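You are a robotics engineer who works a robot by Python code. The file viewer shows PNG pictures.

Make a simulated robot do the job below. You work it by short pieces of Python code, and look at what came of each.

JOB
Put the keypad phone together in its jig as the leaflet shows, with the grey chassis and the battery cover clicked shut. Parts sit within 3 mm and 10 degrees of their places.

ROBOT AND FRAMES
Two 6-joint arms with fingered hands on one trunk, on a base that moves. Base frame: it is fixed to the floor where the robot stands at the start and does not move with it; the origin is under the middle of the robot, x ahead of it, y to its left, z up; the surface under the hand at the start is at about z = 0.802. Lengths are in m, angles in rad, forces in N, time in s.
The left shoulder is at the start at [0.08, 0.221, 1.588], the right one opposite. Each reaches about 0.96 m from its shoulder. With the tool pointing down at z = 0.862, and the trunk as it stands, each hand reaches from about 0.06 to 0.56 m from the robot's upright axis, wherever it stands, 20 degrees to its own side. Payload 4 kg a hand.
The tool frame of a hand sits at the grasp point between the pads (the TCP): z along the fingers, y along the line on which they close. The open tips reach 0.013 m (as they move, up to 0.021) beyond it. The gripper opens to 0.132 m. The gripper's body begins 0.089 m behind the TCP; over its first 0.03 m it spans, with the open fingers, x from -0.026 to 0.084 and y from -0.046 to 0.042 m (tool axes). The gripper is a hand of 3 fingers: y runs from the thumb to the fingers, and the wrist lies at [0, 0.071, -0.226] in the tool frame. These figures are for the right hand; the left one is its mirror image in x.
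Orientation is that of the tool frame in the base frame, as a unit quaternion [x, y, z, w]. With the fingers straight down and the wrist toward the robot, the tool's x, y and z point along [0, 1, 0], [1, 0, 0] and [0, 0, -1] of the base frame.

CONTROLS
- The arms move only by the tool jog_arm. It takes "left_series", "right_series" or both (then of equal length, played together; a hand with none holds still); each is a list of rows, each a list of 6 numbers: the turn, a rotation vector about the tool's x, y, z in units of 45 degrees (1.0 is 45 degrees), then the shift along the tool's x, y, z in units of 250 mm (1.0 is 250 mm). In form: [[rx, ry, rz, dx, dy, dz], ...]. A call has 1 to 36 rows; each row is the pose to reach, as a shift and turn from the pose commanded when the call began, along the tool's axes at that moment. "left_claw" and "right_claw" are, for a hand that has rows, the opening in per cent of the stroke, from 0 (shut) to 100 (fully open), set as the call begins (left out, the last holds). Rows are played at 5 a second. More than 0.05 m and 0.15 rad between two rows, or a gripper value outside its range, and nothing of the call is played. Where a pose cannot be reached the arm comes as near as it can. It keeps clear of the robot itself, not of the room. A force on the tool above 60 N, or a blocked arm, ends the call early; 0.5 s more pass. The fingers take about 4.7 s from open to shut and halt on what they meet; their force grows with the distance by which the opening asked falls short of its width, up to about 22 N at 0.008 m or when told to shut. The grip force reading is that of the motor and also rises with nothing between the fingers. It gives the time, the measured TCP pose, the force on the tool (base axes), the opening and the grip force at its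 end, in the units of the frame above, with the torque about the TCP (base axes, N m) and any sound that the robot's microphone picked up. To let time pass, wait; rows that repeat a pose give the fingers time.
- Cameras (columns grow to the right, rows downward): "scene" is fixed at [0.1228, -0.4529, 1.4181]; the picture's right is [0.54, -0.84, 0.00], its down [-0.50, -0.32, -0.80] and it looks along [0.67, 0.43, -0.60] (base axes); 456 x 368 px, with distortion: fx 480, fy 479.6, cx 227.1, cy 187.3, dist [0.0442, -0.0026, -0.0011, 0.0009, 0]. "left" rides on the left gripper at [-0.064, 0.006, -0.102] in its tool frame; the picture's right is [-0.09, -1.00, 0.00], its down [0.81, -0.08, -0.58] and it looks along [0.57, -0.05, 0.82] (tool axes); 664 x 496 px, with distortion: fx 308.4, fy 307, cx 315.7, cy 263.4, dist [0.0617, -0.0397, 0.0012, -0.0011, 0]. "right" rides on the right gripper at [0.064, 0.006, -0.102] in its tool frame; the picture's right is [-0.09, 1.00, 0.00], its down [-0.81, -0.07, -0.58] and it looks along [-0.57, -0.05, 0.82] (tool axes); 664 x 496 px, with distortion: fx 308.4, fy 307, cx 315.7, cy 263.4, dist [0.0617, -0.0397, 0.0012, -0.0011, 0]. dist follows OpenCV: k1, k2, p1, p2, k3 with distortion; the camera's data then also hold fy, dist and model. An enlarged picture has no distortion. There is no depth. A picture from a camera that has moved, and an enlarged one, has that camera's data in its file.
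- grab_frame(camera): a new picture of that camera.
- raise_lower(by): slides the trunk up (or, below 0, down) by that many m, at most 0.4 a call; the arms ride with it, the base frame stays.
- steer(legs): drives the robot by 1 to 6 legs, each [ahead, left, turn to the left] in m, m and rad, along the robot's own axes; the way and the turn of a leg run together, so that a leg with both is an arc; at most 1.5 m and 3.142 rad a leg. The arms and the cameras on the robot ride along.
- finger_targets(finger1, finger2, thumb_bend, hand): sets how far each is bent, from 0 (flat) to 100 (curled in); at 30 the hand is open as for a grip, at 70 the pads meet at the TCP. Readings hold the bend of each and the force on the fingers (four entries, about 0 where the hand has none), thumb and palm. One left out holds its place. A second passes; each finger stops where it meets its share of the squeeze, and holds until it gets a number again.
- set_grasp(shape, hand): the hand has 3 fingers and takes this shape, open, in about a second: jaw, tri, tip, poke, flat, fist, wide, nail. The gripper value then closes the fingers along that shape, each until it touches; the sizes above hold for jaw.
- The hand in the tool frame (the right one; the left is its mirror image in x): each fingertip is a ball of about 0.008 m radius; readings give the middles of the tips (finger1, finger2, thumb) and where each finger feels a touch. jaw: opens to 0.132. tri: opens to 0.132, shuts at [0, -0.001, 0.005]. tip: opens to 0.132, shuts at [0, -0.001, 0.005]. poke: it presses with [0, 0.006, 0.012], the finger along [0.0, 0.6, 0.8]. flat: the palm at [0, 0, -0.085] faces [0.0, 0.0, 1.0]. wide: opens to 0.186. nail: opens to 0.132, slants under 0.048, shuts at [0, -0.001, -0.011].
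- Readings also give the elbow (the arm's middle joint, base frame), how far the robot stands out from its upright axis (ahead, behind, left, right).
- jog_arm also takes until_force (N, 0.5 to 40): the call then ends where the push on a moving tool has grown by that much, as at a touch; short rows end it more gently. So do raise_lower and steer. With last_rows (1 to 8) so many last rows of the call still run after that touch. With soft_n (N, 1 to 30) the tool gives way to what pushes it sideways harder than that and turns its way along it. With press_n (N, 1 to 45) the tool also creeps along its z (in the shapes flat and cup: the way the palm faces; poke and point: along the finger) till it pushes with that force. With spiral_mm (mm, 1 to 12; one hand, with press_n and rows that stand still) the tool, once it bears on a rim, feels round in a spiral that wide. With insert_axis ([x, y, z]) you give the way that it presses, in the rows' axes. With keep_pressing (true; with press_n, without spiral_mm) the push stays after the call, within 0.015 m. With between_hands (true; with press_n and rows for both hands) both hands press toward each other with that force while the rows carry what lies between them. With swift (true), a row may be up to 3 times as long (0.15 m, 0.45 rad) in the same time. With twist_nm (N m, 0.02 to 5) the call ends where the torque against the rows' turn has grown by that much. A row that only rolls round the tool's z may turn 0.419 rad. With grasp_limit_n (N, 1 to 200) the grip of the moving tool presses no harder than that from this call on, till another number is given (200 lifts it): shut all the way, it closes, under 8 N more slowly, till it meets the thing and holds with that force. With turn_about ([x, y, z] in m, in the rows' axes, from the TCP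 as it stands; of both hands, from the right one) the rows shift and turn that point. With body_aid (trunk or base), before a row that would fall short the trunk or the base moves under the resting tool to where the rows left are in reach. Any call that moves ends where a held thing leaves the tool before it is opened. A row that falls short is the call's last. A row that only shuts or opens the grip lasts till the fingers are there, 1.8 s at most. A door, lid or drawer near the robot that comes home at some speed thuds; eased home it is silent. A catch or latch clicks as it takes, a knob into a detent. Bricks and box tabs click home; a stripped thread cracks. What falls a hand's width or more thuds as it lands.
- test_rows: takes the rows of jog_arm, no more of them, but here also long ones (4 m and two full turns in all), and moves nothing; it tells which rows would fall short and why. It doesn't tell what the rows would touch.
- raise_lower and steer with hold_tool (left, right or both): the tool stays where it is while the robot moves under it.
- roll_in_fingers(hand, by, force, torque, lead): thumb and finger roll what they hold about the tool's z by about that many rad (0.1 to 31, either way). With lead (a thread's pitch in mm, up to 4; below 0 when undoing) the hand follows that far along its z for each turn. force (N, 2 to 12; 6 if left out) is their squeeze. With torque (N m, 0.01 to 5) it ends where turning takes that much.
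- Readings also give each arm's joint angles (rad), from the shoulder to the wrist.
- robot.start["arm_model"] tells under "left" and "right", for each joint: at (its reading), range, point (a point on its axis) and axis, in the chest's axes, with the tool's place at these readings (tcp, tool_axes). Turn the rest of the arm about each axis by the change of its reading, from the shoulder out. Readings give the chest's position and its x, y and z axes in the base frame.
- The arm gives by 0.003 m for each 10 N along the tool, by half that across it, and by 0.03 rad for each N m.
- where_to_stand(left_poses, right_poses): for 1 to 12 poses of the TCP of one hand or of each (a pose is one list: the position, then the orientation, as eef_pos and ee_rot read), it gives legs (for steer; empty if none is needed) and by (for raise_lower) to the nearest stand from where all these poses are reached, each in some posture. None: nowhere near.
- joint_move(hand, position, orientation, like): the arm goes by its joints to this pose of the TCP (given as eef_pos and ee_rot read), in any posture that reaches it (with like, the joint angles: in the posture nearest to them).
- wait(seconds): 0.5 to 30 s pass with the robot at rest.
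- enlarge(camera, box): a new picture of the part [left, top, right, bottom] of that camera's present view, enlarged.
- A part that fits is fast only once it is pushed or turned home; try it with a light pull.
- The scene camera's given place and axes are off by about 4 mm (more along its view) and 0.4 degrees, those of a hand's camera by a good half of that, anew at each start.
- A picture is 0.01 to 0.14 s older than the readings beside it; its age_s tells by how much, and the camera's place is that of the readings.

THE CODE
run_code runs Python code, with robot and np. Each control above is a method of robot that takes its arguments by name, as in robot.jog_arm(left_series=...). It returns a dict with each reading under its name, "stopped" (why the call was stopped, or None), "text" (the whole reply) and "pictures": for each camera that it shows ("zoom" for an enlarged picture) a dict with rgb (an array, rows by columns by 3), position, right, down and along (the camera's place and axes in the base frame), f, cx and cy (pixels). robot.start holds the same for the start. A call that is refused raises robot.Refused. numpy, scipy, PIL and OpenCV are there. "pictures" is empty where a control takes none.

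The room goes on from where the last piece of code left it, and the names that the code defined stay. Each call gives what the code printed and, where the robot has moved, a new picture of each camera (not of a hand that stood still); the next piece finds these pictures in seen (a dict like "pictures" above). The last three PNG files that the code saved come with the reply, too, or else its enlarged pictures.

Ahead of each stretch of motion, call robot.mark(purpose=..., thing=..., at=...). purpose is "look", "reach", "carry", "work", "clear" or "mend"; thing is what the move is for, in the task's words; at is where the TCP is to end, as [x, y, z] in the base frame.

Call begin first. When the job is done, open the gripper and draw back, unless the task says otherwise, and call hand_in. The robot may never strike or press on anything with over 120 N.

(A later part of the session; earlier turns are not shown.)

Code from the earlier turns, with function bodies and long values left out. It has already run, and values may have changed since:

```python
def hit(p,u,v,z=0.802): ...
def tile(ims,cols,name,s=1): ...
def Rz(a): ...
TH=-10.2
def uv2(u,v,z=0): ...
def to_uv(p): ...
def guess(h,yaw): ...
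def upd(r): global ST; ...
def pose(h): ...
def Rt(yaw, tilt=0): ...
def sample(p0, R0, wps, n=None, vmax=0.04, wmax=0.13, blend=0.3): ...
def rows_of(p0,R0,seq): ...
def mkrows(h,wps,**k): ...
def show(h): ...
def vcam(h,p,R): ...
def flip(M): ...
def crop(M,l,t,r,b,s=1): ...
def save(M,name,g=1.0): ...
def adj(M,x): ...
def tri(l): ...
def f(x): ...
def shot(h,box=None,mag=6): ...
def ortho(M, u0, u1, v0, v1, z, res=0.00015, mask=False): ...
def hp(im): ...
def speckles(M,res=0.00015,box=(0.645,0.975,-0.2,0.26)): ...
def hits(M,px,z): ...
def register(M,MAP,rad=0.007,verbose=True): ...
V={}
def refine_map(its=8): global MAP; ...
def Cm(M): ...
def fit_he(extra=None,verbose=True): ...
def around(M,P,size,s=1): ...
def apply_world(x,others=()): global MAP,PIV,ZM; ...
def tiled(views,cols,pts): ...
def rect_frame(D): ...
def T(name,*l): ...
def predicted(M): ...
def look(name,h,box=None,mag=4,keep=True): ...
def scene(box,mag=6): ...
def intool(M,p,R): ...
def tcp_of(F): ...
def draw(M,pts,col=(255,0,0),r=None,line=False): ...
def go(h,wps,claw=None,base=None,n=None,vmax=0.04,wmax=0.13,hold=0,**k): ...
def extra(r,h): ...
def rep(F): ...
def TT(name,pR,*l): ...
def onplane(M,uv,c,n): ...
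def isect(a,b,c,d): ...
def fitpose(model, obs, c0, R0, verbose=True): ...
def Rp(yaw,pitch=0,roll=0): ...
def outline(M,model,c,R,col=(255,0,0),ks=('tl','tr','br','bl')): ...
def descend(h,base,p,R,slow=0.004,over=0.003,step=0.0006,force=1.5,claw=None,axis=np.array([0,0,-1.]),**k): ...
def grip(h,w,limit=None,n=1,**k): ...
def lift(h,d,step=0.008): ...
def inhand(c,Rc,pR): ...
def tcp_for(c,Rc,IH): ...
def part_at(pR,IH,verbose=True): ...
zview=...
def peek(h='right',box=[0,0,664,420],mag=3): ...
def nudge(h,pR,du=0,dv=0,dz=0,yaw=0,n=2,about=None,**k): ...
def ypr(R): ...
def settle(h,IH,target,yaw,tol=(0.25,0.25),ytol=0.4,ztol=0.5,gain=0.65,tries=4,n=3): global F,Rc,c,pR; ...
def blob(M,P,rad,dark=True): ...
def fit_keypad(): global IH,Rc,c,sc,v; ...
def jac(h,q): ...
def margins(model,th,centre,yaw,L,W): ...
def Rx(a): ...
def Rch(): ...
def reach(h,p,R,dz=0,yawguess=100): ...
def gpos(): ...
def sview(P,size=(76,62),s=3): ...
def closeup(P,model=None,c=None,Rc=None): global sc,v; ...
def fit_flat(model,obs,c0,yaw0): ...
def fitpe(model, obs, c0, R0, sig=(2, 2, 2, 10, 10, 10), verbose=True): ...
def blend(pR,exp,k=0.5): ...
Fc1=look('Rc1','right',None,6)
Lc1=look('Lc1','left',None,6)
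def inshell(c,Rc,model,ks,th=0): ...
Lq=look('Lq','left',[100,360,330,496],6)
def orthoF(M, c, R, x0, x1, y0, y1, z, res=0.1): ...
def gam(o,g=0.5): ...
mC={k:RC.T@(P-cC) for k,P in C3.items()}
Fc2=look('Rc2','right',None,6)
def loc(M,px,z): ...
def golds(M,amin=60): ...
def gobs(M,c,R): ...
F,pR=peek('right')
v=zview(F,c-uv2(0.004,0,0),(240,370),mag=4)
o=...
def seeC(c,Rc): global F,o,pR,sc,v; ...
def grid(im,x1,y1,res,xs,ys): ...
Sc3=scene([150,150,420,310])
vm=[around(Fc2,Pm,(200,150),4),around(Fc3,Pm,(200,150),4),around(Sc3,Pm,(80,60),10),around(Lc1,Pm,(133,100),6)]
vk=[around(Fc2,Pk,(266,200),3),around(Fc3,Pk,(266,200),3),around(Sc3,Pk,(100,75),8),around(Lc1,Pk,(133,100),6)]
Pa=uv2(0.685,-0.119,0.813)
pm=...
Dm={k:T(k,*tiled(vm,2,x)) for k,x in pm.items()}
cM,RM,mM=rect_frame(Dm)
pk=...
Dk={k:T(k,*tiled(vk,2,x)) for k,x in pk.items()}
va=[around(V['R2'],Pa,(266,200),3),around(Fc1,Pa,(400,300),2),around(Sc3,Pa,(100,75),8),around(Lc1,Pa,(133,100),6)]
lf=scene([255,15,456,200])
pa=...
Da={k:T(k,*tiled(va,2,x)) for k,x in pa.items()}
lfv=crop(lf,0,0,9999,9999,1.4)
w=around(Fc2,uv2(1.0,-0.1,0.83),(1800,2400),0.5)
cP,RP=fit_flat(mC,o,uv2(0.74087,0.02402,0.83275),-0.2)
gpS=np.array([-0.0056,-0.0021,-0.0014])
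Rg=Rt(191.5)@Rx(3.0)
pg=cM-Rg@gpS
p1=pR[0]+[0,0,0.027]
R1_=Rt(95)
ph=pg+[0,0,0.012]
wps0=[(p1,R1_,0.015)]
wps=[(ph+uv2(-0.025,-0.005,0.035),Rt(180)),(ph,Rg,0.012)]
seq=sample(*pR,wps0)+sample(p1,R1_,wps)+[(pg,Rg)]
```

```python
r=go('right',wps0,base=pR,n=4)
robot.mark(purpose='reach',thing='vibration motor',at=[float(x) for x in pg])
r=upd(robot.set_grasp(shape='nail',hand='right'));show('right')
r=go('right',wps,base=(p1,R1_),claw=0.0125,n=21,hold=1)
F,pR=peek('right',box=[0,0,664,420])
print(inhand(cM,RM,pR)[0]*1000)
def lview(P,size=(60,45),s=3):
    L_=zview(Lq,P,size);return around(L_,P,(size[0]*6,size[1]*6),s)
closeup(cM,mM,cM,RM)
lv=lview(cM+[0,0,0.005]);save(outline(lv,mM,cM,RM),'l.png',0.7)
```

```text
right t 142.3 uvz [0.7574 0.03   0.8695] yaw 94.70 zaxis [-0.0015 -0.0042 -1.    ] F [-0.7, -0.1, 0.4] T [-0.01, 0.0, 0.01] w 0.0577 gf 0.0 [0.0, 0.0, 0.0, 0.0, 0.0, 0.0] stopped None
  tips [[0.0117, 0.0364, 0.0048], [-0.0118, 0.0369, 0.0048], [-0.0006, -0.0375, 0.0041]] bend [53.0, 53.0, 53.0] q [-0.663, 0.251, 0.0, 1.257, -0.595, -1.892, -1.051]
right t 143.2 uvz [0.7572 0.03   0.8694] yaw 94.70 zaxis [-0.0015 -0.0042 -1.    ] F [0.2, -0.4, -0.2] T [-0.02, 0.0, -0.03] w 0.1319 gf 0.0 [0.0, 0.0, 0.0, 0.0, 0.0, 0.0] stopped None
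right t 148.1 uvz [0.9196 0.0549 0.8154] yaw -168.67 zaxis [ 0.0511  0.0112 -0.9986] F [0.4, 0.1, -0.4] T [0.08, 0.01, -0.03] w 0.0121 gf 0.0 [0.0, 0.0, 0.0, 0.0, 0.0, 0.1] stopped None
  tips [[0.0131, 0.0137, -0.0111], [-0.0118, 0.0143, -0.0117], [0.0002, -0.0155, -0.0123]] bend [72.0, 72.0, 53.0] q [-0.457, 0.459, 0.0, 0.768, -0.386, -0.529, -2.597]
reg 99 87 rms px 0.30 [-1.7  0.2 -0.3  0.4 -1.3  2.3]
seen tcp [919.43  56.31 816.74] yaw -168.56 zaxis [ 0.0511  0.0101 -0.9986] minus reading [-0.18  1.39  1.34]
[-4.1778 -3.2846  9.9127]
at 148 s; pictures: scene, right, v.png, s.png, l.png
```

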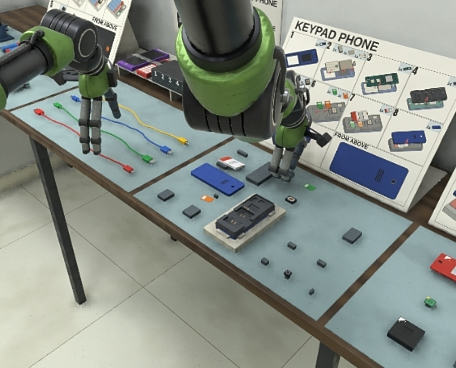

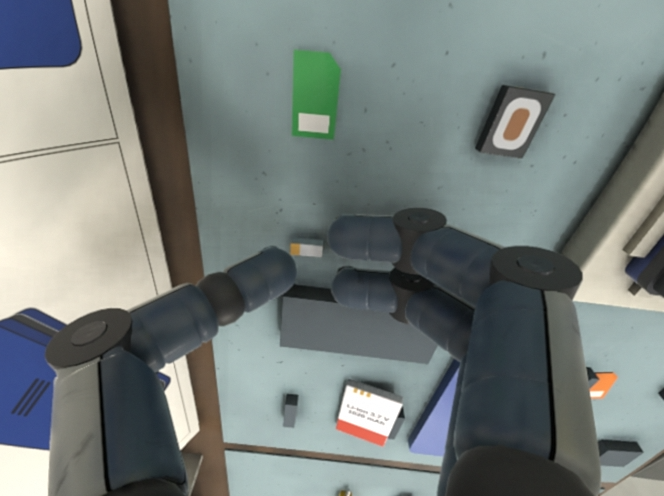

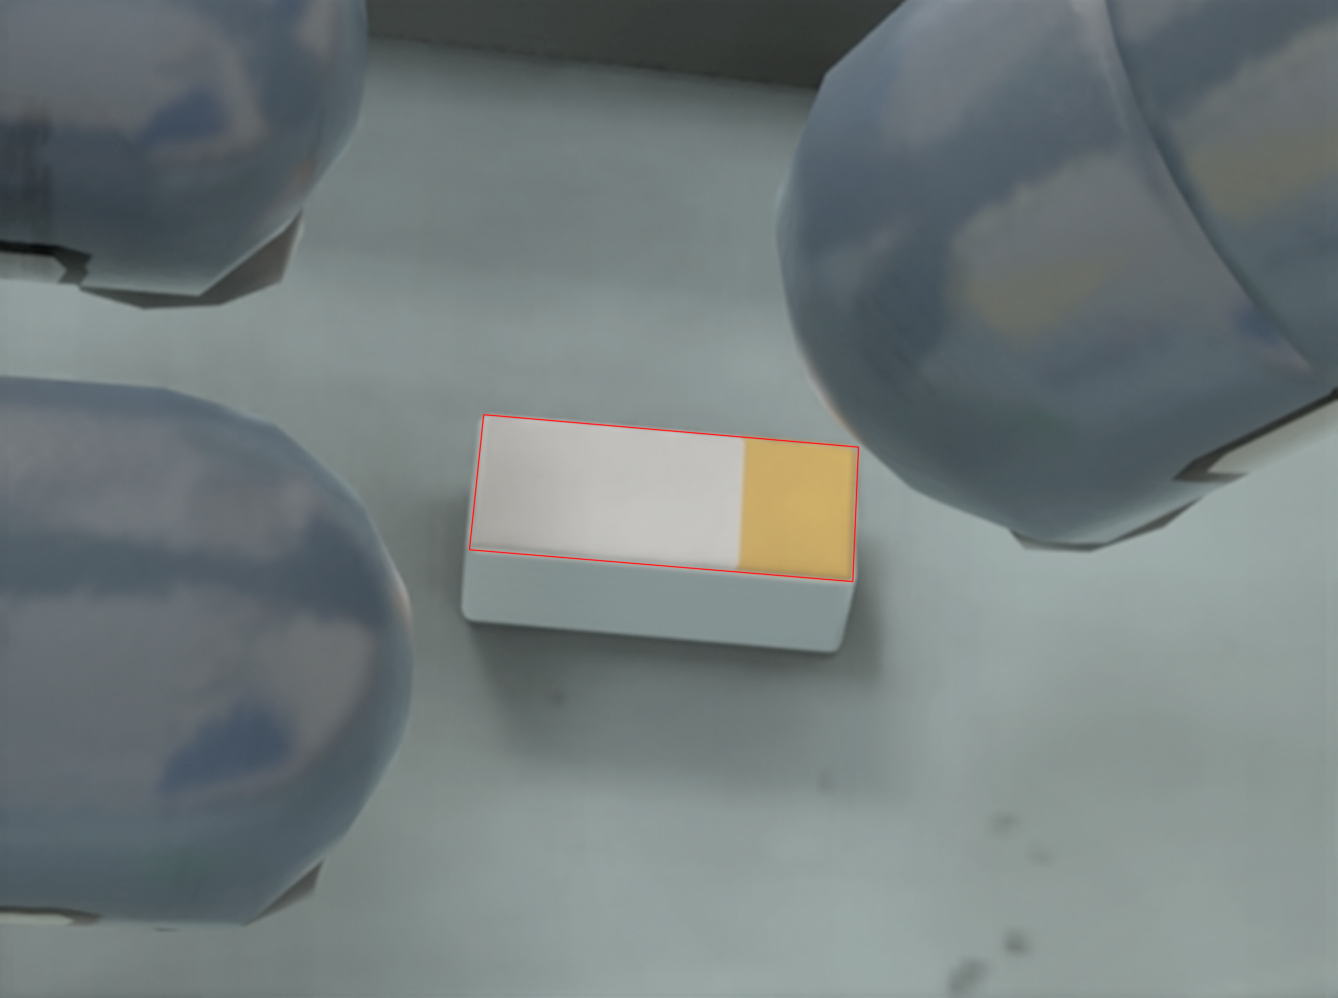

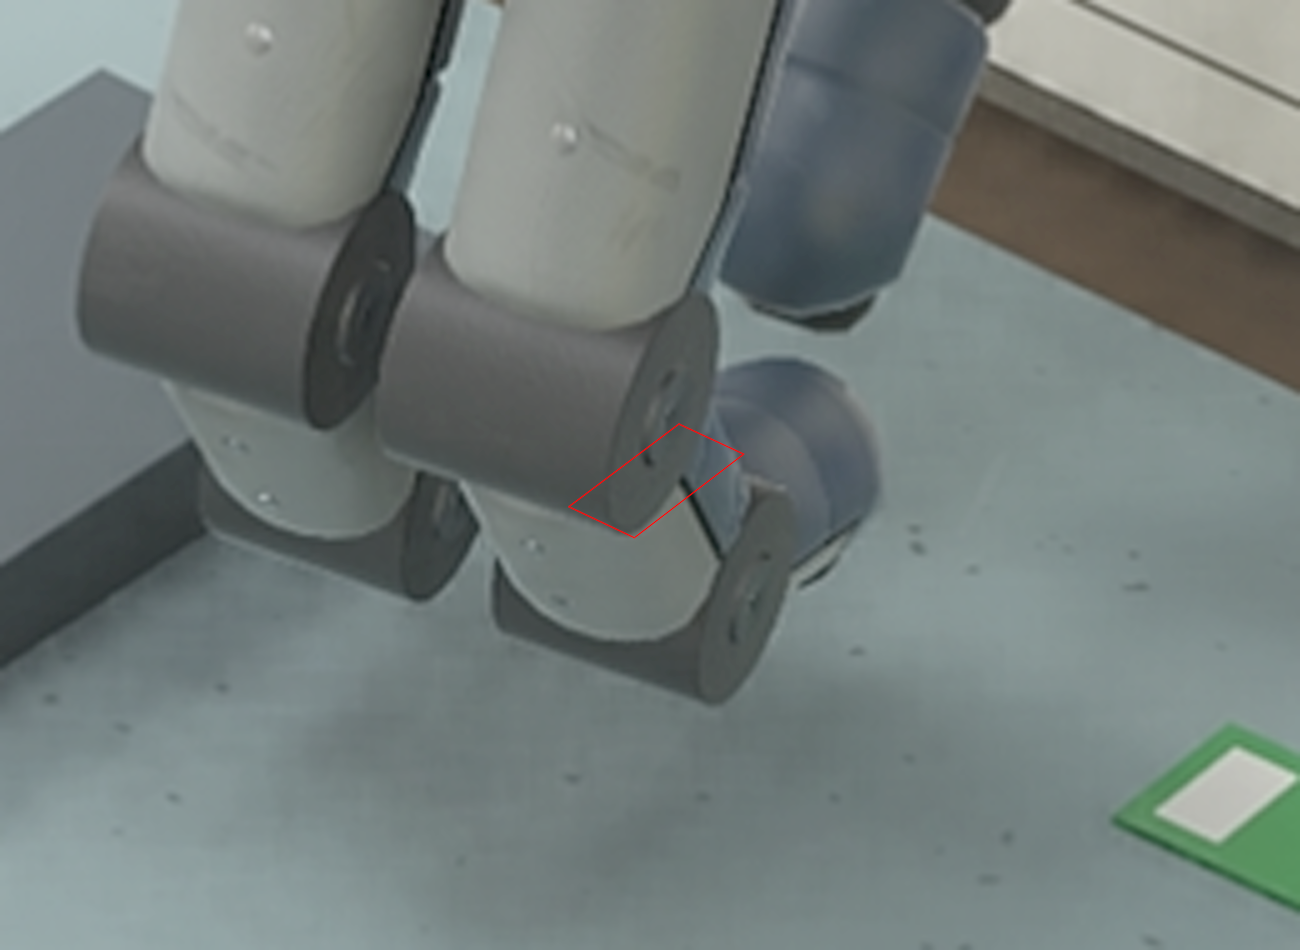

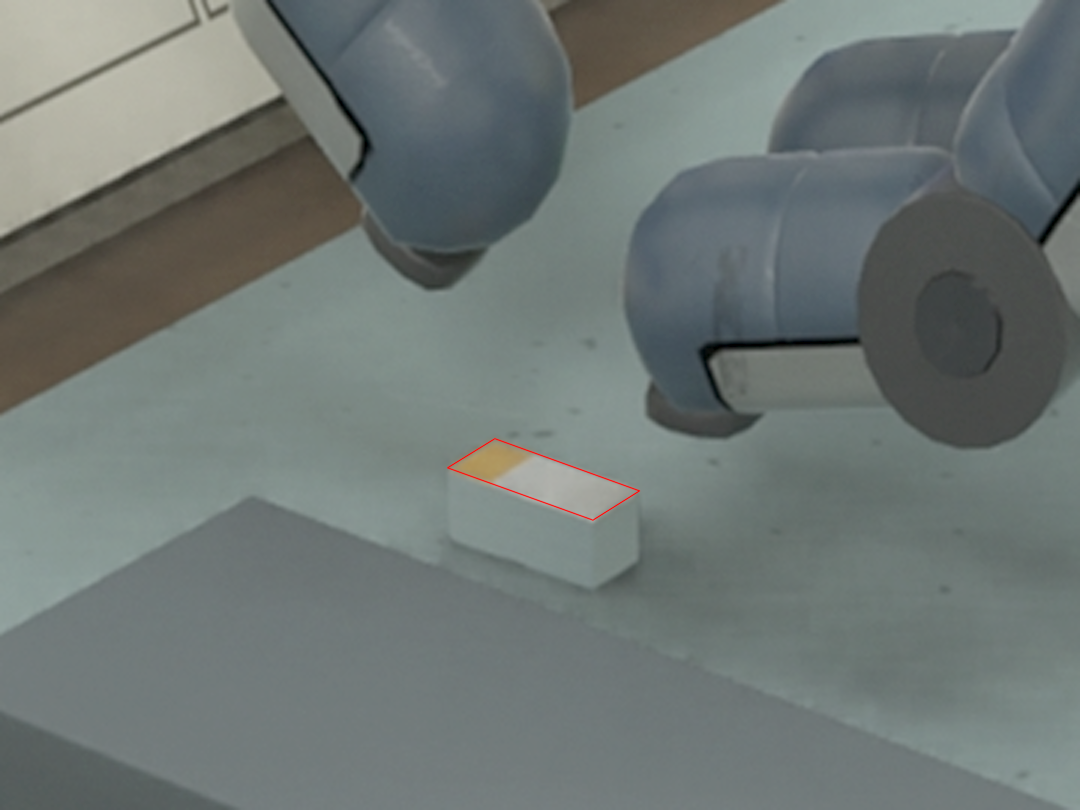

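```python
Fc4=look('Rc4','right',None,6)
def intool_x(M,px,x): return pR[1].T@(onplane(M,px,pR[0]+pR[1][:,0]*x/1000,pR[1][:,0])-pR[0])*1000
for nme,px,x in [('knuckle c',(958,322),-19.2),('knuckle bottom',(975,448),-19.2),('f2 nail tip',(647,408),-15),('f2 nail low',(700,437),-15.7),('f2 nail back',(757,420),-15.7),('th nail',(440,290),-4.6)]: print(nme,intool_x(lv,px,x).round(1))
r=go('right',[(pg+[0,0,0.004],Rg,0.005),(pg,Rg,0.002)],base=pR,hold=2)
F,pR=peek('right')
print(inhand(cM,RM,pR)[0]*1000)
def close2(P,model=None,c=None,Rc=None):
    global v,lv
    v=crop(zview(F,P,(110,82)),0,0,9999,9999,2);save(outline(v,model,c,Rc) if model else v,'v.png',0.7)
    lv=lview(P+[0,0,0.003]);save(outline(lv,model,c,Rc) if model else lv,'l.png',0.7)
close2(cM,mM,cM,RM)
```

```text
reg 143 109 rms px 0.52 [-1.7  0.2 -0.3  0.3 -1.2  2.3]
knuckle c [-19.2  35.6 -15.8]
knuckle bottom [-19.2  37.8  -8.2]
f2 nail tip [-15.   10.2  -2.5]
f2 nail low [-15.7  14.9  -1.9]
f2 nail back [-15.7  19.3  -4.2]
th nail [ -4.6 -12.2  -1.2]
right t 149.9 uvz [0.9255 0.0542 0.8043] yaw -168.67 zaxis [ 0.0511  0.0112 -0.9986] F [-0.4, -0.5, 0.1] T [0.0, 0.02, 0.06] w 0.0121 gf 0.0 [0.0, 0.0, 0.0, 0.0, 0.0, 0.0] stopped None
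  tips [[0.0131, 0.0137, -0.0111], [-0.0118, 0.0143, -0.0117], [0.0002, -0.0155, -0.0123]] bend [72.0, 72.0, 53.0] q [-0.452, 0.499, 0.0, 0.665, -0.426, -0.468, -2.553]
  ! left_mean force: [0.08, -0.42, -0.1]
  ! right_mean force: [0.2, 0.21, 0.29]
reg 81 67 rms px 0.31 [-1.5  0.7  1.8  0.3 -2.1  2.2]
seen tcp [923.02  55.18 805.69] yaw -168.57 zaxis [ 0.0511  0.0102 -0.9986] minus reading [-2.52  1.02  1.39]
[-5.9949 -0.5728 -1.2926]
at 150 s; pictures: scene, right, v.png, l.png
```

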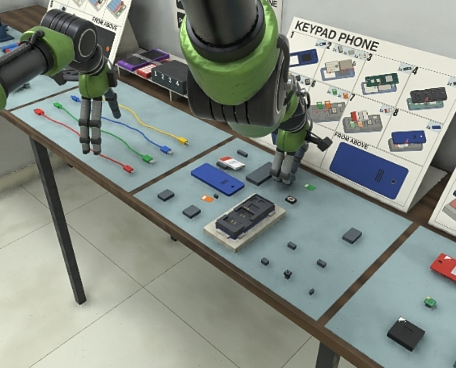

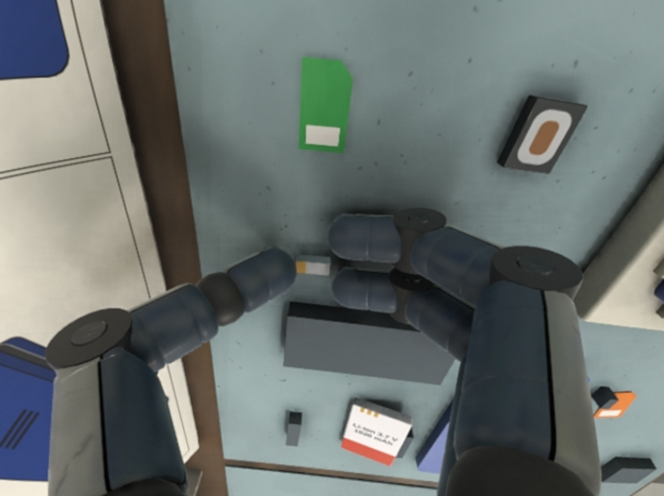

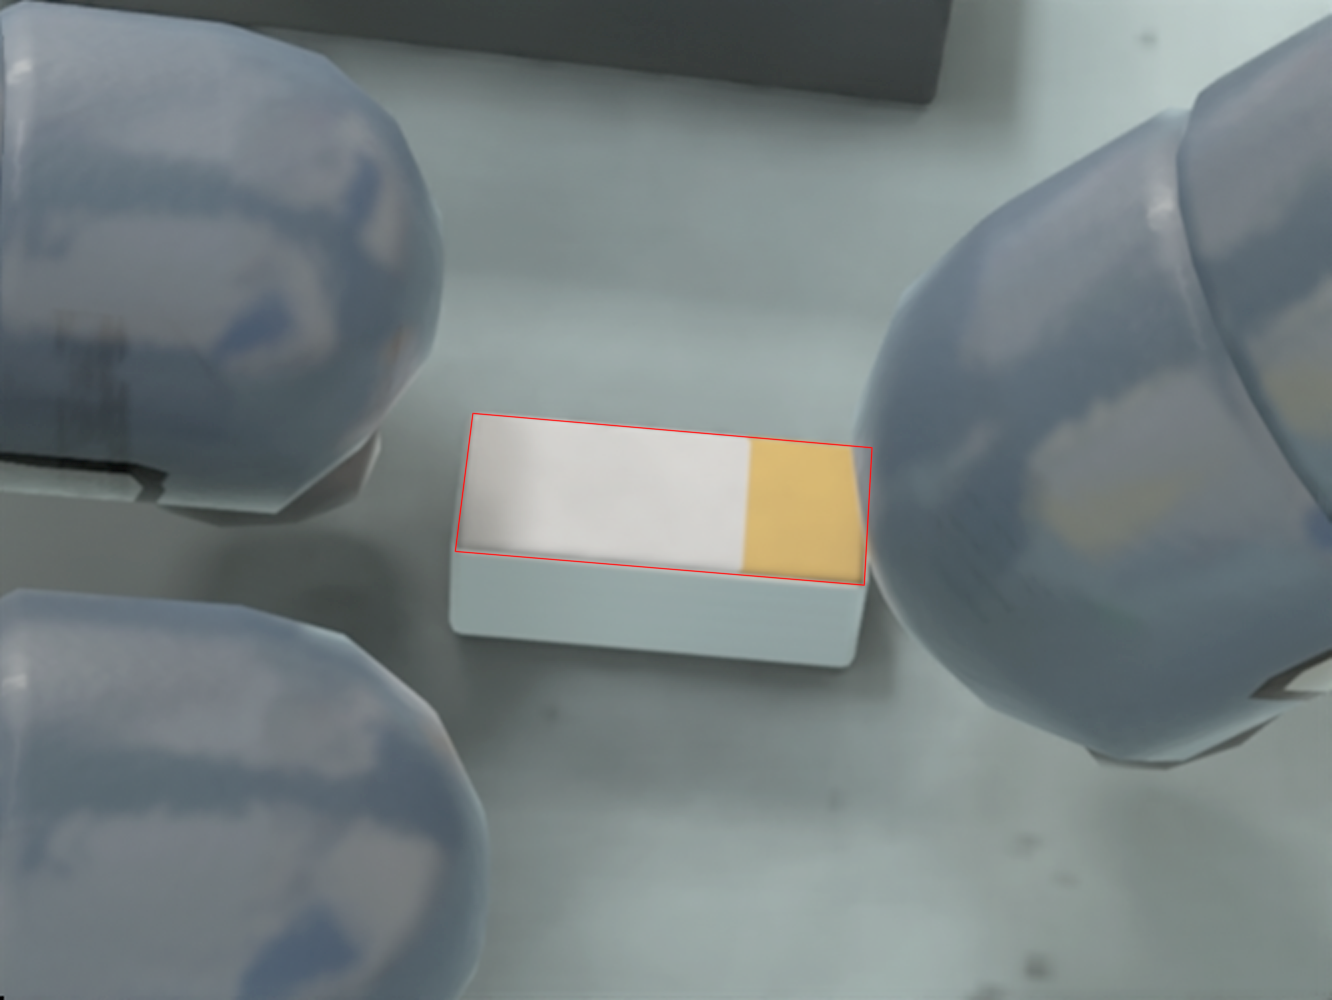

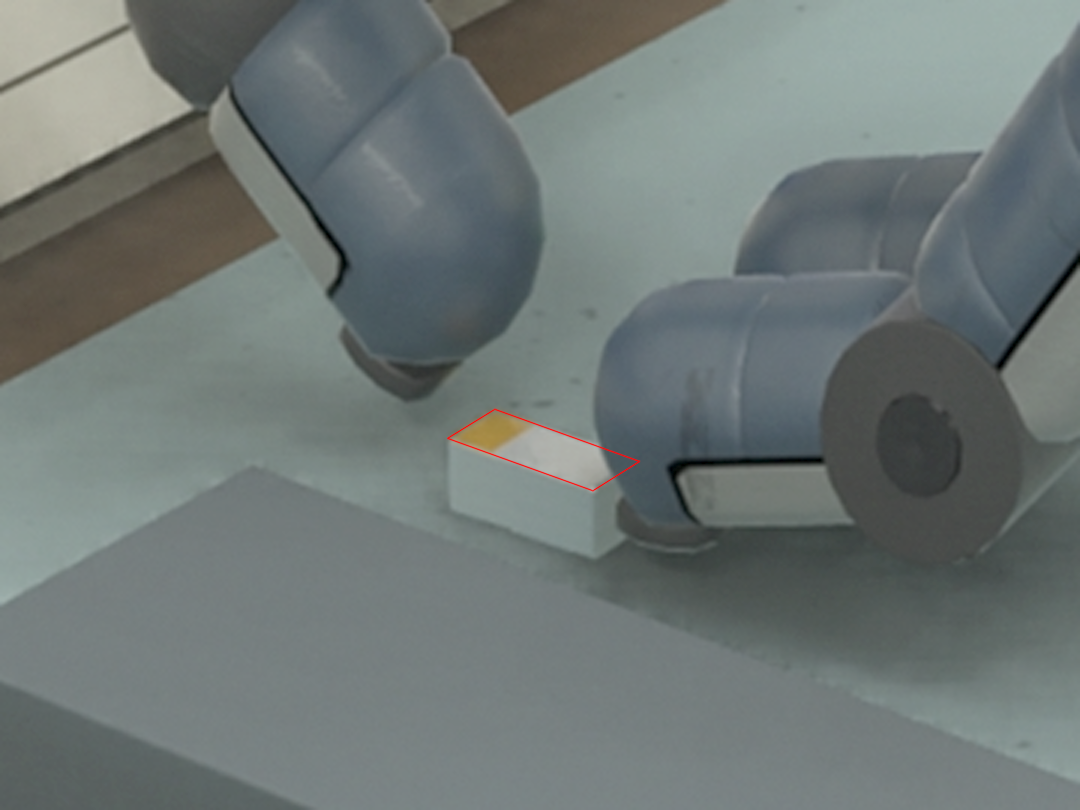

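```python
Pn=pR[0]+pR[1]@np.array([0,-0.012,0])
sc=around(sview(Pn,s=1),Pn,(100,75),8);l1=lview(Pn,(22,17),6);v1=around(zview(F,Pn,(60,50)),Pn,(266,200),3)
Pf=pR[0]+pR[1]@np.array([-0.011,0.011,-0.001])
l2=lview(Pf,(22,17),6);v2=around(zview(F,Pf,(60,50)),Pf,(266,200),3)
def tl_(M,pts,col=(255,0,0)): return draw(M,[pR[0]+pR[1]@np.array(p)/1000 for p in pts],col)
th=[(-4.6,-12.2,0),(0.9,-12.2,0),(6.4,-12.2,0)];f2=[(-6.5,10.2,-1.5),(-11,10.2,-1.5),(-15.5,10.2,-1.5)]
vs=[tl_(sc,th),tl_(l1,th),tl_(v1,th),tl_(l2,f2),tl_(v2,f2)]
tile([gam(x['rgb'],0.6) for x in vs],2,'n.png');print([x['rgb'].shape for x in vs])
```

```text
[(600, 800, 3), (612, 792, 3), (600, 798, 3), (612, 792, 3), (600, 798, 3)]
at 150 s; pictures: n.png
```

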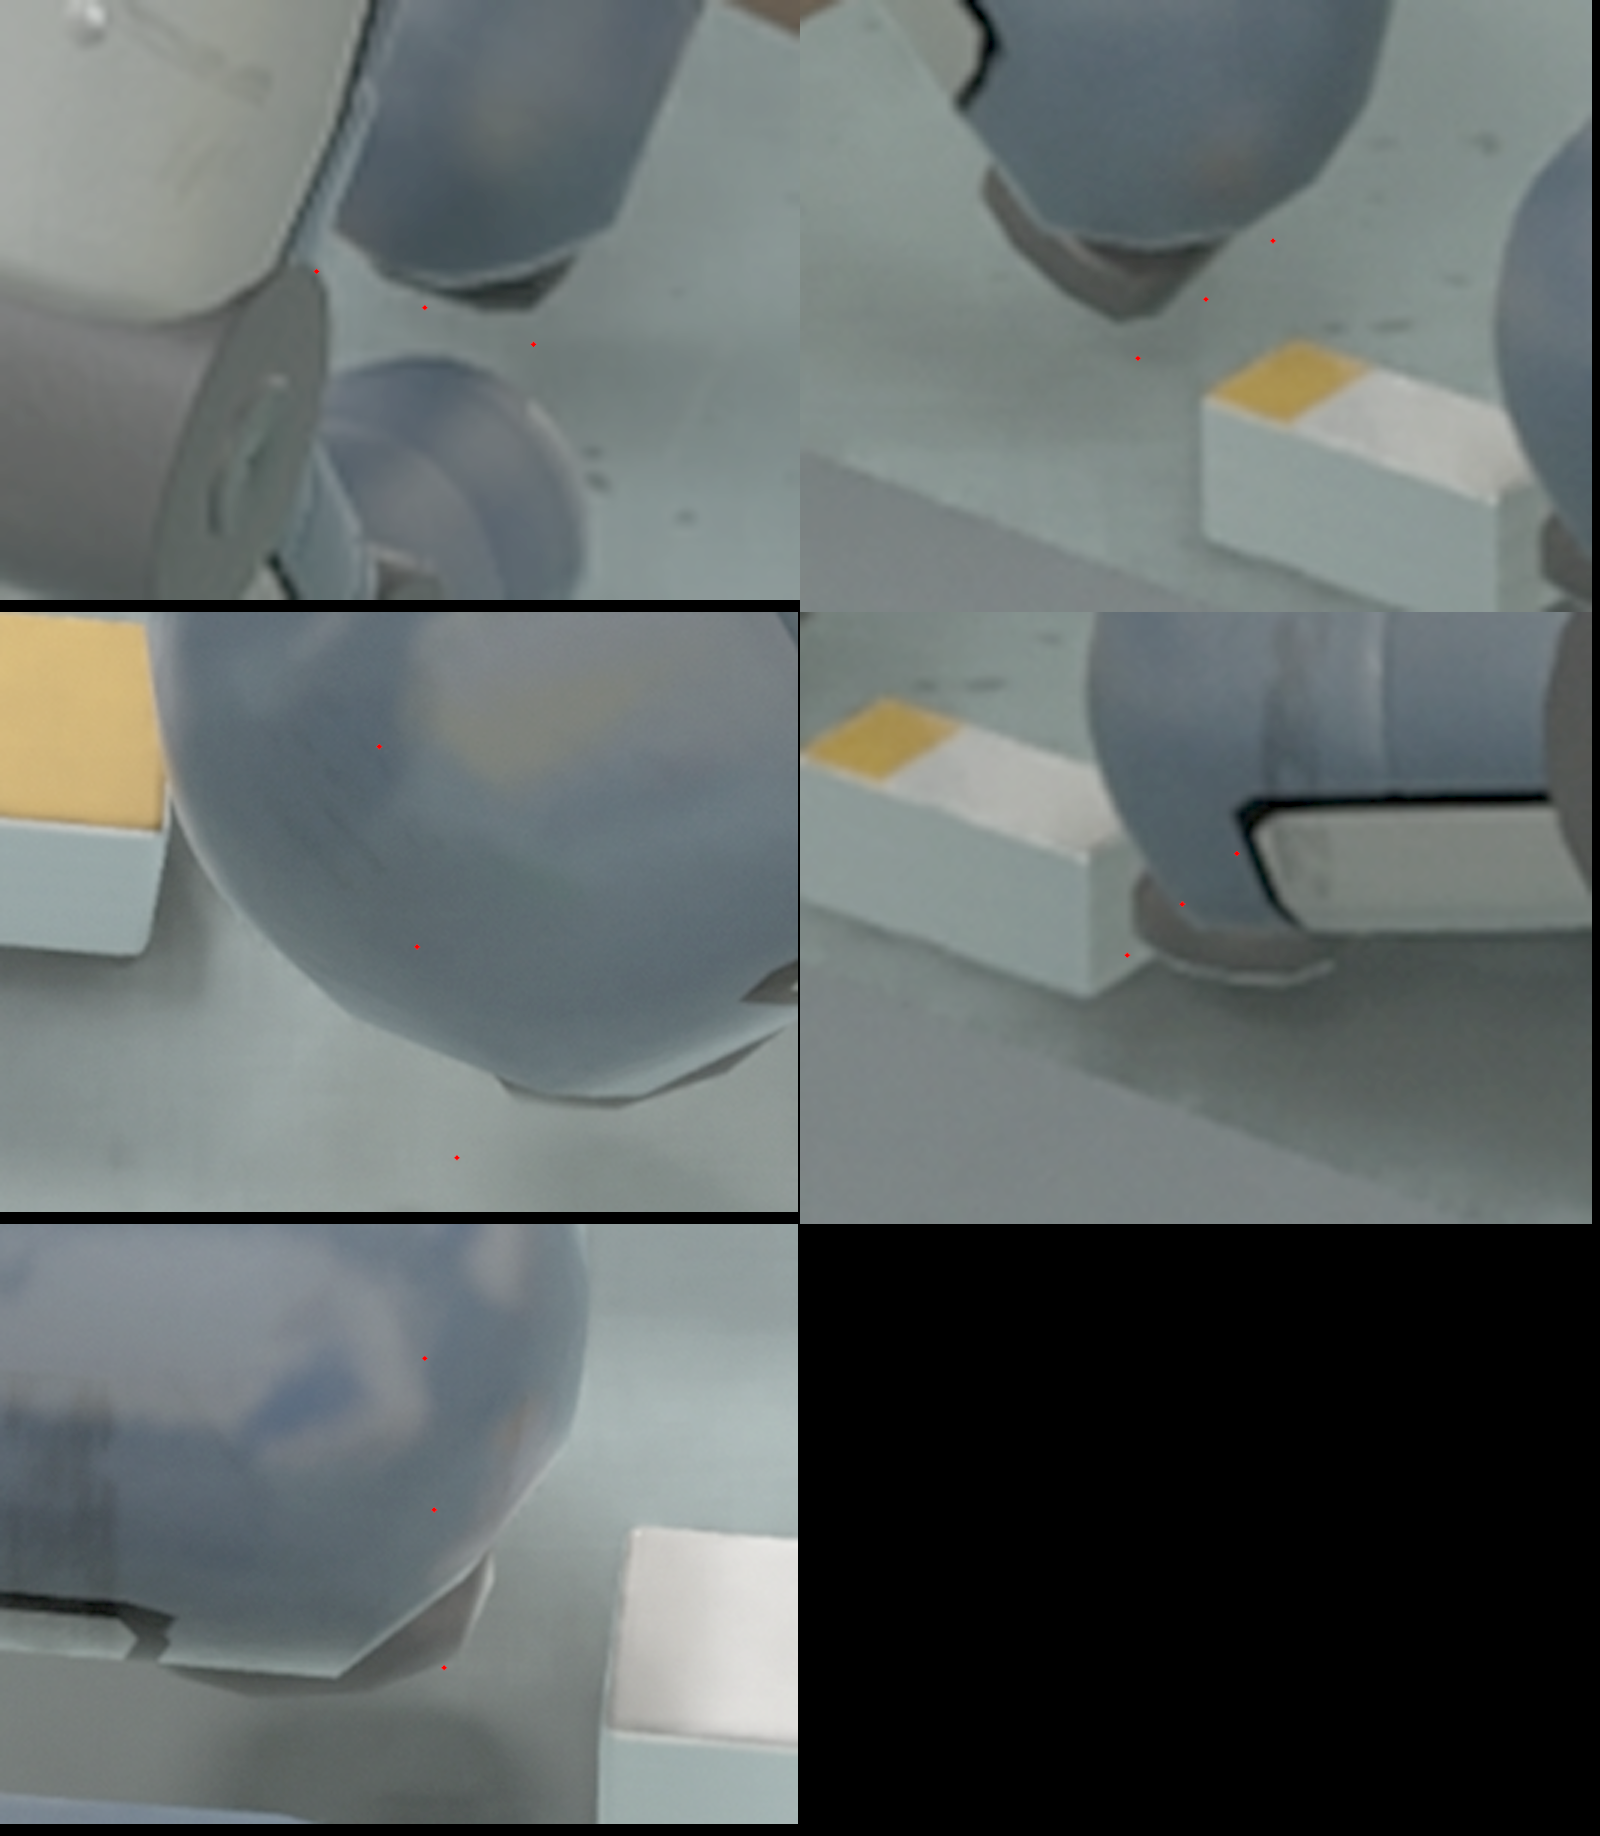

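```python
r=nudge('right',pR,-1.35,0.15,-0.4,n=2,hold=1)
F,pR=peek('right')
e=inhand(cM,RM,pR)[0]*1000;print(e)
if abs(e[0]+5.6)<0.9 and abs(e[1]+2.1)<1.0 and -2.2<e[2]<-1.1:
    r=grip('right',0.002,3,n=6)
    F,pR=peek('right');print(inhand(cM,RM,pR)[0]*1000)
close2(cM,mM,cM,RM)
```

```text
right t 150.5 uvz [0.9234 0.0549 0.8028] yaw -168.67 zaxis [ 0.0511  0.0112 -0.9986] F [0.7, -0.6, -0.2] T [0.0, 0.05, -0.02] w 0.0121 gf 0.1 [0.1, 0.0, 0.0, 0.0, 0.1, 0.0] stopped None
  tips [[0.0131, 0.0137, -0.0111], [-0.0118, 0.0143, -0.0117], [0.0002, -0.0155, -0.0123]] bend [72.0, 72.0, 53.0] q [-0.454, 0.497, 0.0, 0.665, -0.429, -0.468, -2.55]
reg 70 61 rms px 0.26 [-1.3  0.2 -0.6  1.3 -0.4 -0. ]
seen tcp [921.84  55.23 804.77] yaw -168.57 zaxis [ 0.0513  0.0102 -0.9986] minus reading [-1.54  0.35  1.97]
[-5.7062 -1.7613 -2.1497]
right t 152.5 uvz [0.9234 0.0549 0.8028] yaw -168.67 zaxis [ 0.0511  0.0112 -0.9986] F [-0.2, 0.5, 0.8] T [-0.03, 0.0, 0.01] w 0.0011 gf 3.1 [0.1, 3.1, 0.0, 0.0, 3.1, 0.0] stopped None
  tips [[0.0118, 0.0061, -0.0113], [-0.0123, 0.0107, -0.0097], [-0.001, -0.0105, -0.0114]] bend [75.0, 73.0, 57.0] q [-0.454, 0.497, 0.0, 0.665, -0.429, -0.468, -2.55]
  ! left_mean force: [0.11, 0.06, 0.0]
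  ! right_mean force: [0.06, -0.07, 0.17]
  ! right_touch: [-, [-0.0075, 0.0056, -0.0027], [-0.0059, -0.0073, -0.0007]]
reg 83 72 rms px 0.33 [-1.3  0.2 -0.6  1.3 -0.3 -0. ]
seen tcp [921.85  55.22 804.78] yaw -168.57 zaxis [ 0.0511  0.0101 -0.9986] minus reading [-1.53  0.34  1.98]
[-5.7159 -1.755  -2.1488]
at 153 s; pictures: scene, right, v.png, l.png
```

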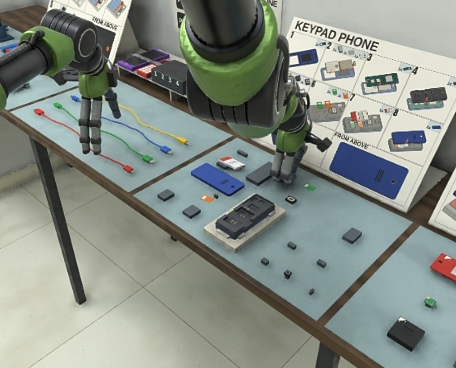

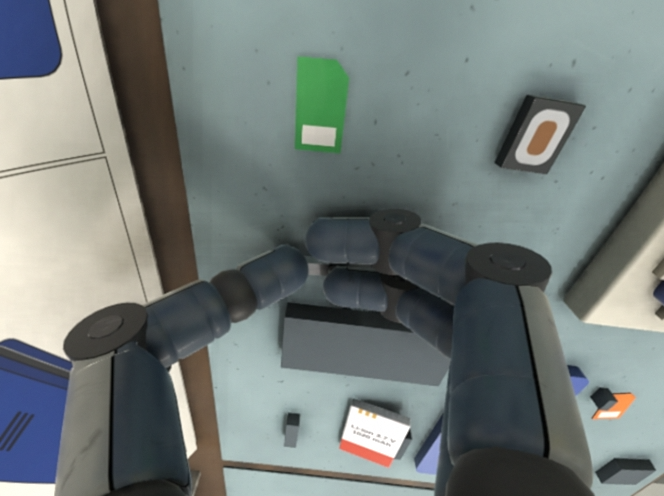

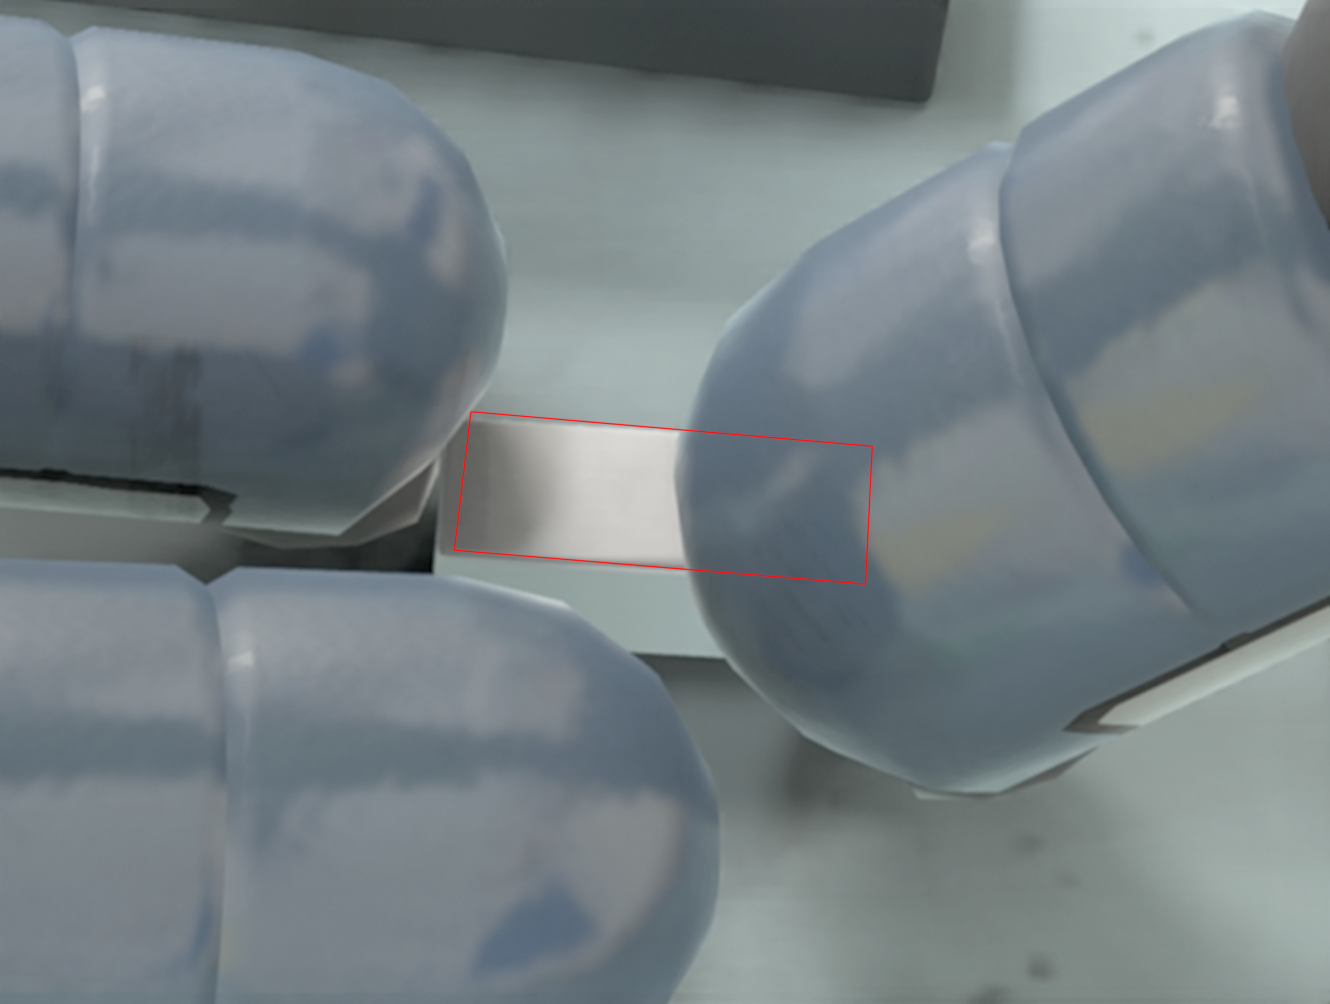

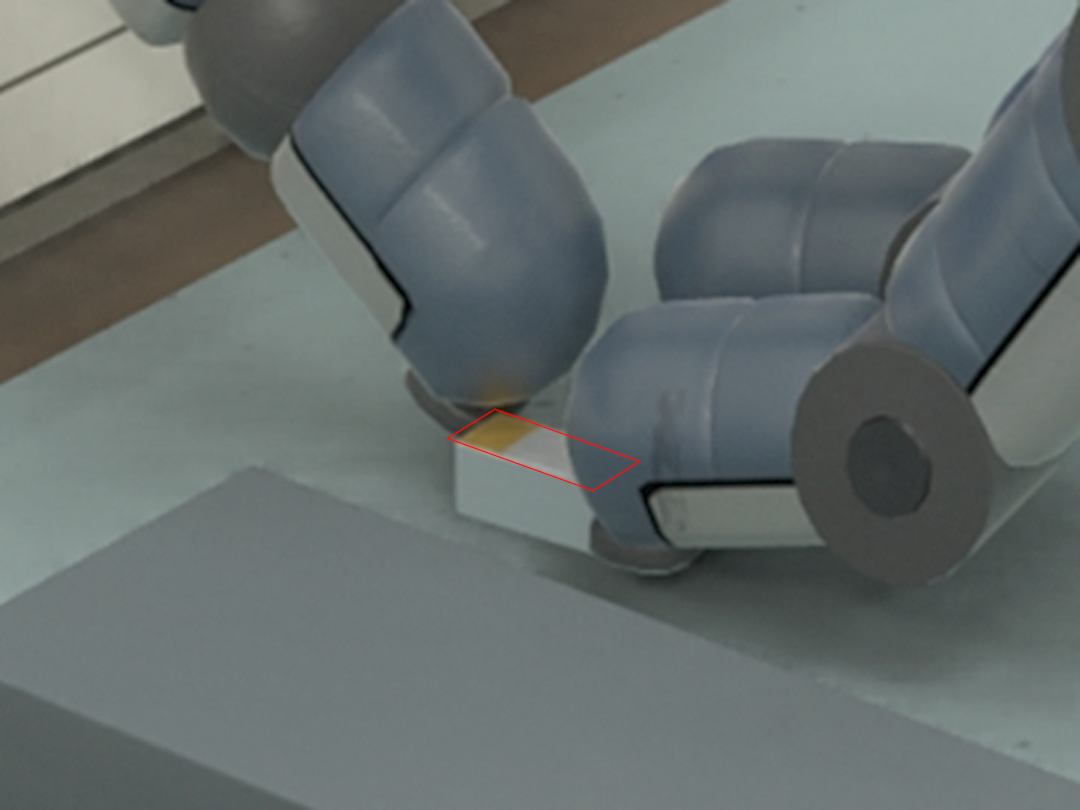

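```python
IH=inhand(cM+uv2(-0.0006,0,0),Rp(1.5),pR)
cT=cP+RP@np.array([0.04176,0.01594,-0.0005])
robot.mark(purpose='carry',thing='vibration motor',at=[float(x) for x in tcp_for(cT,RP,IH)[0]])
r=lift('right',0.035)
F,pR=peek('right')
c,Rc=part_at(pR,IH)
def box(L,W,H):
    m={}
    for k,(x,y) in dict(tl=(1,1),tr=(1,-1),bl=(-1,1),br=(-1,-1)).items():
        m[k]=np.array([L/2*x,W/2*y,0])/1000;m['z'+k]=np.array([L/2*x,W/2*y,-H])/1000
    return m
mM=box(13.8,5.86,4.9)
close2(c,mM,c,Rc)
```

```text
right t 154.0 uvz [0.9225 0.0531 0.8394] yaw -168.67 zaxis [ 0.0511  0.0112 -0.9986] F [-0.6, 0.0, -1.0] T [-0.01, 0.0, 0.01] w 0.0011 gf 2.7 [0.0, 3.0, 0.0, 0.1, 3.1, 0.0] stopped None
  tips [[0.0118, 0.0061, -0.0113], [-0.0123, 0.0107, -0.0097], [-0.001, -0.0105, -0.0114]] bend [75.0, 73.0, 57.0] q [-0.454, 0.421, 0.0, 0.904, -0.328, -0.618, -2.665]
  ! right_touch: [-, [-0.0077, 0.0037, -0.0023], [-0.0041, -0.008, -0.0016]]
reg 143 123 rms px 0.20 [-2.6  0.2  0.1  0.7  0.7  2.5]
seen tcp [921.25  55.13 840.14] yaw -168.57 zaxis [ 0.0517  0.0109 -0.9986] minus reading [-1.22  2.03  0.74]
part [921.13  61.05 842.39] ypr [ 1.5  -0.04  0.04]
at 154 s; pictures: scene, right, v.png, l.png
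```

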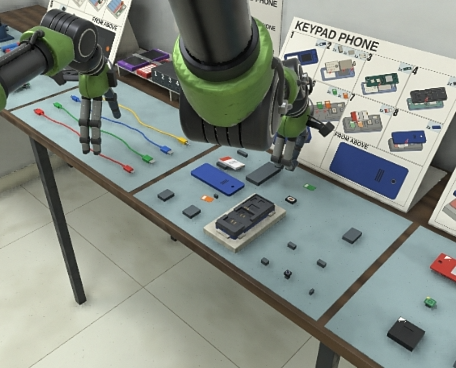

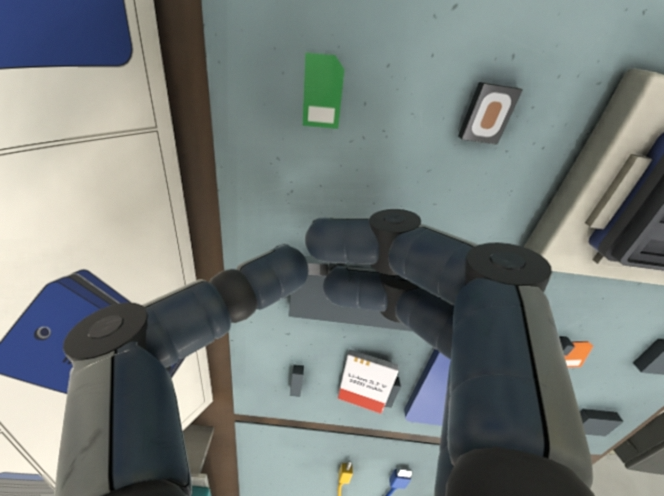

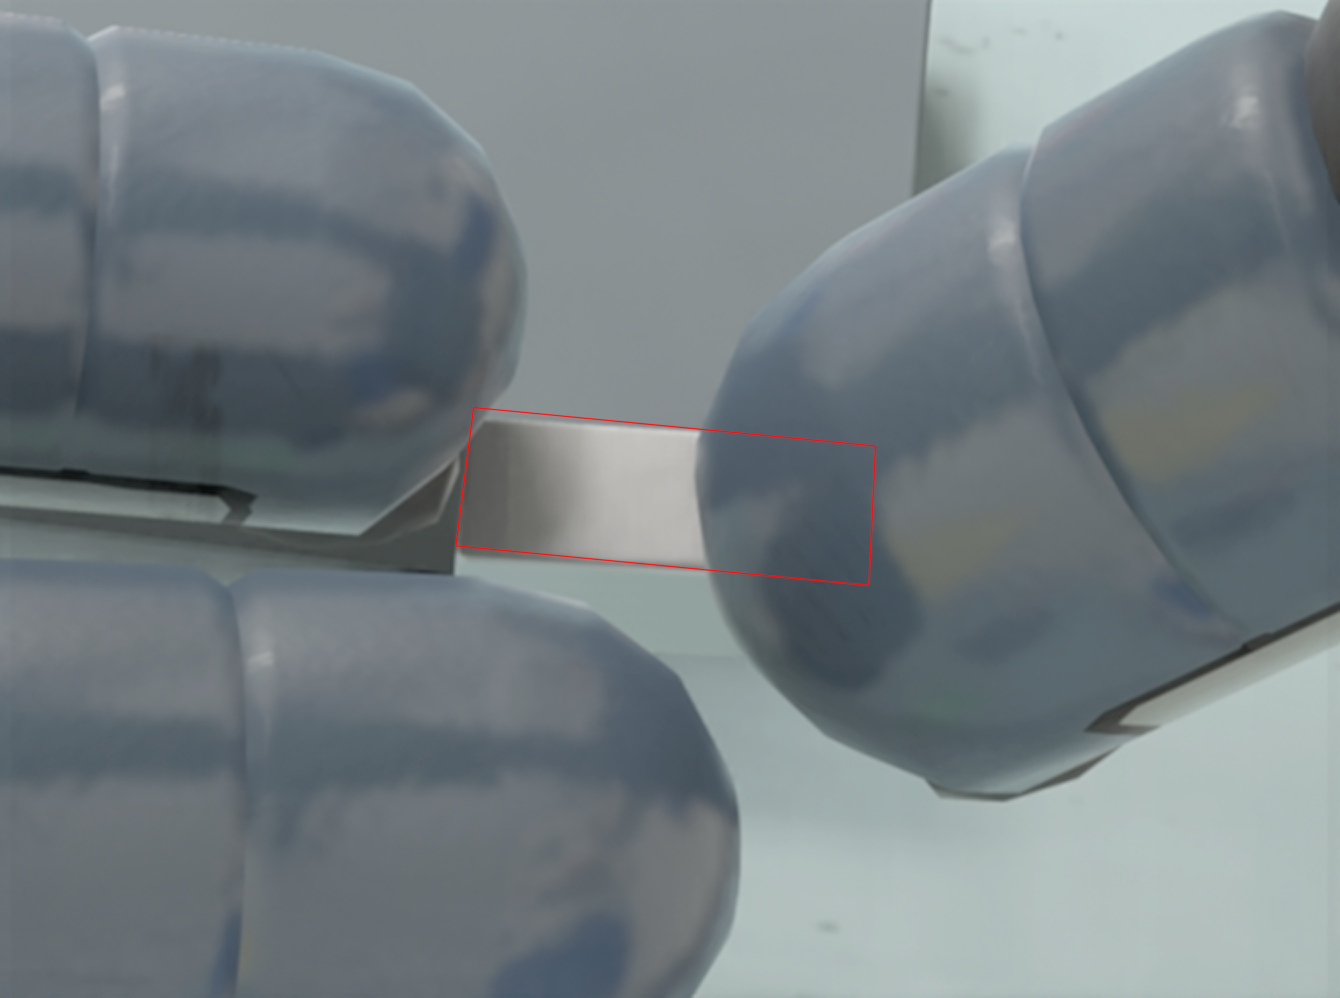

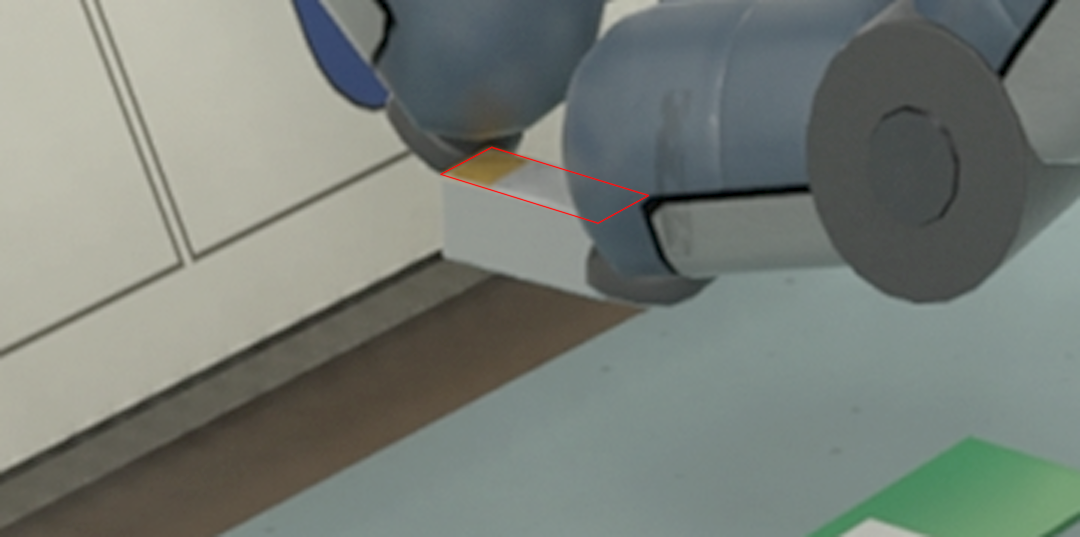

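```python
o=[(('bl','tl'),v,(490,421)),(('bl','tl'),v,(697,432)),(('br','tr'),v,(705,569)),('br',v,(458,553)),(('zbr','ztr'),v,(650,652)),(('zbr','ztr'),v,(740,657)),(('br','bl'),v,(467,455)),
('tl',lv,(443,176)),('ztl',lv,(445,257)),('tr',lv,(494,150)),(('ztl','zbl'),lv,(590,297)),(('tl','bl'),lv,(565,213))]
c,Rc=fitpe(mM,o,c,Rc);IH=inhand(c,Rc,pR);print(IH[0]*1000)
oM=[(k,intool(M,*pR),px) for k,M,px in o]
pt,Rt_=tcp_for(cT,RP,IH);print(to_uv(pt)*1000,(Rz(-TH)@Rt_)[:,2])
wps=[(pR[0]+uv2(-0.04,-0.006,0.010),pR[1],0.03),(pt+uv2(0.008,0.001,0.016),Rt_,0.025),(pt+[0,0,0.006],Rt_,0.005)]
seq=sample(*pR,wps);print([(to_uv(p)*1000).round(0).tolist() for p,R in seq])
print(robot.test_rows(right_series=rows_of(*pR,seq))['text'])
```

```text
fit [921.11  60.93 842.38] ypr [ 3.92  0.33 -1.59] rms 2.0 max 5.4
[-5.7202 -1.1287 -2.1781]
[782.4273  34.1083 829.8513] [ 0.0582  0.0349 -0.9977]
[[912.0, 54.0, 842.0], [894.0, 51.0, 847.0], [869.0, 47.0, 849.0], [845.0, 44.0, 848.0], [821.0, 40.0, 847.0], [800.0, 37.0, 846.0], [789.0, 35.0, 843.0], [785.0, 34.0, 840.0], [783.0, 34.0, 837.0], [782.0, 34.0, 836.0]]
every row is in reach
right fingertips at the last pose, as now bent (base frame): [[0.77, -0.118, 0.847], [0.766, -0.094, 0.846], [0.787, -0.107, 0.848]]
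at 154 s; pictures: scene
```

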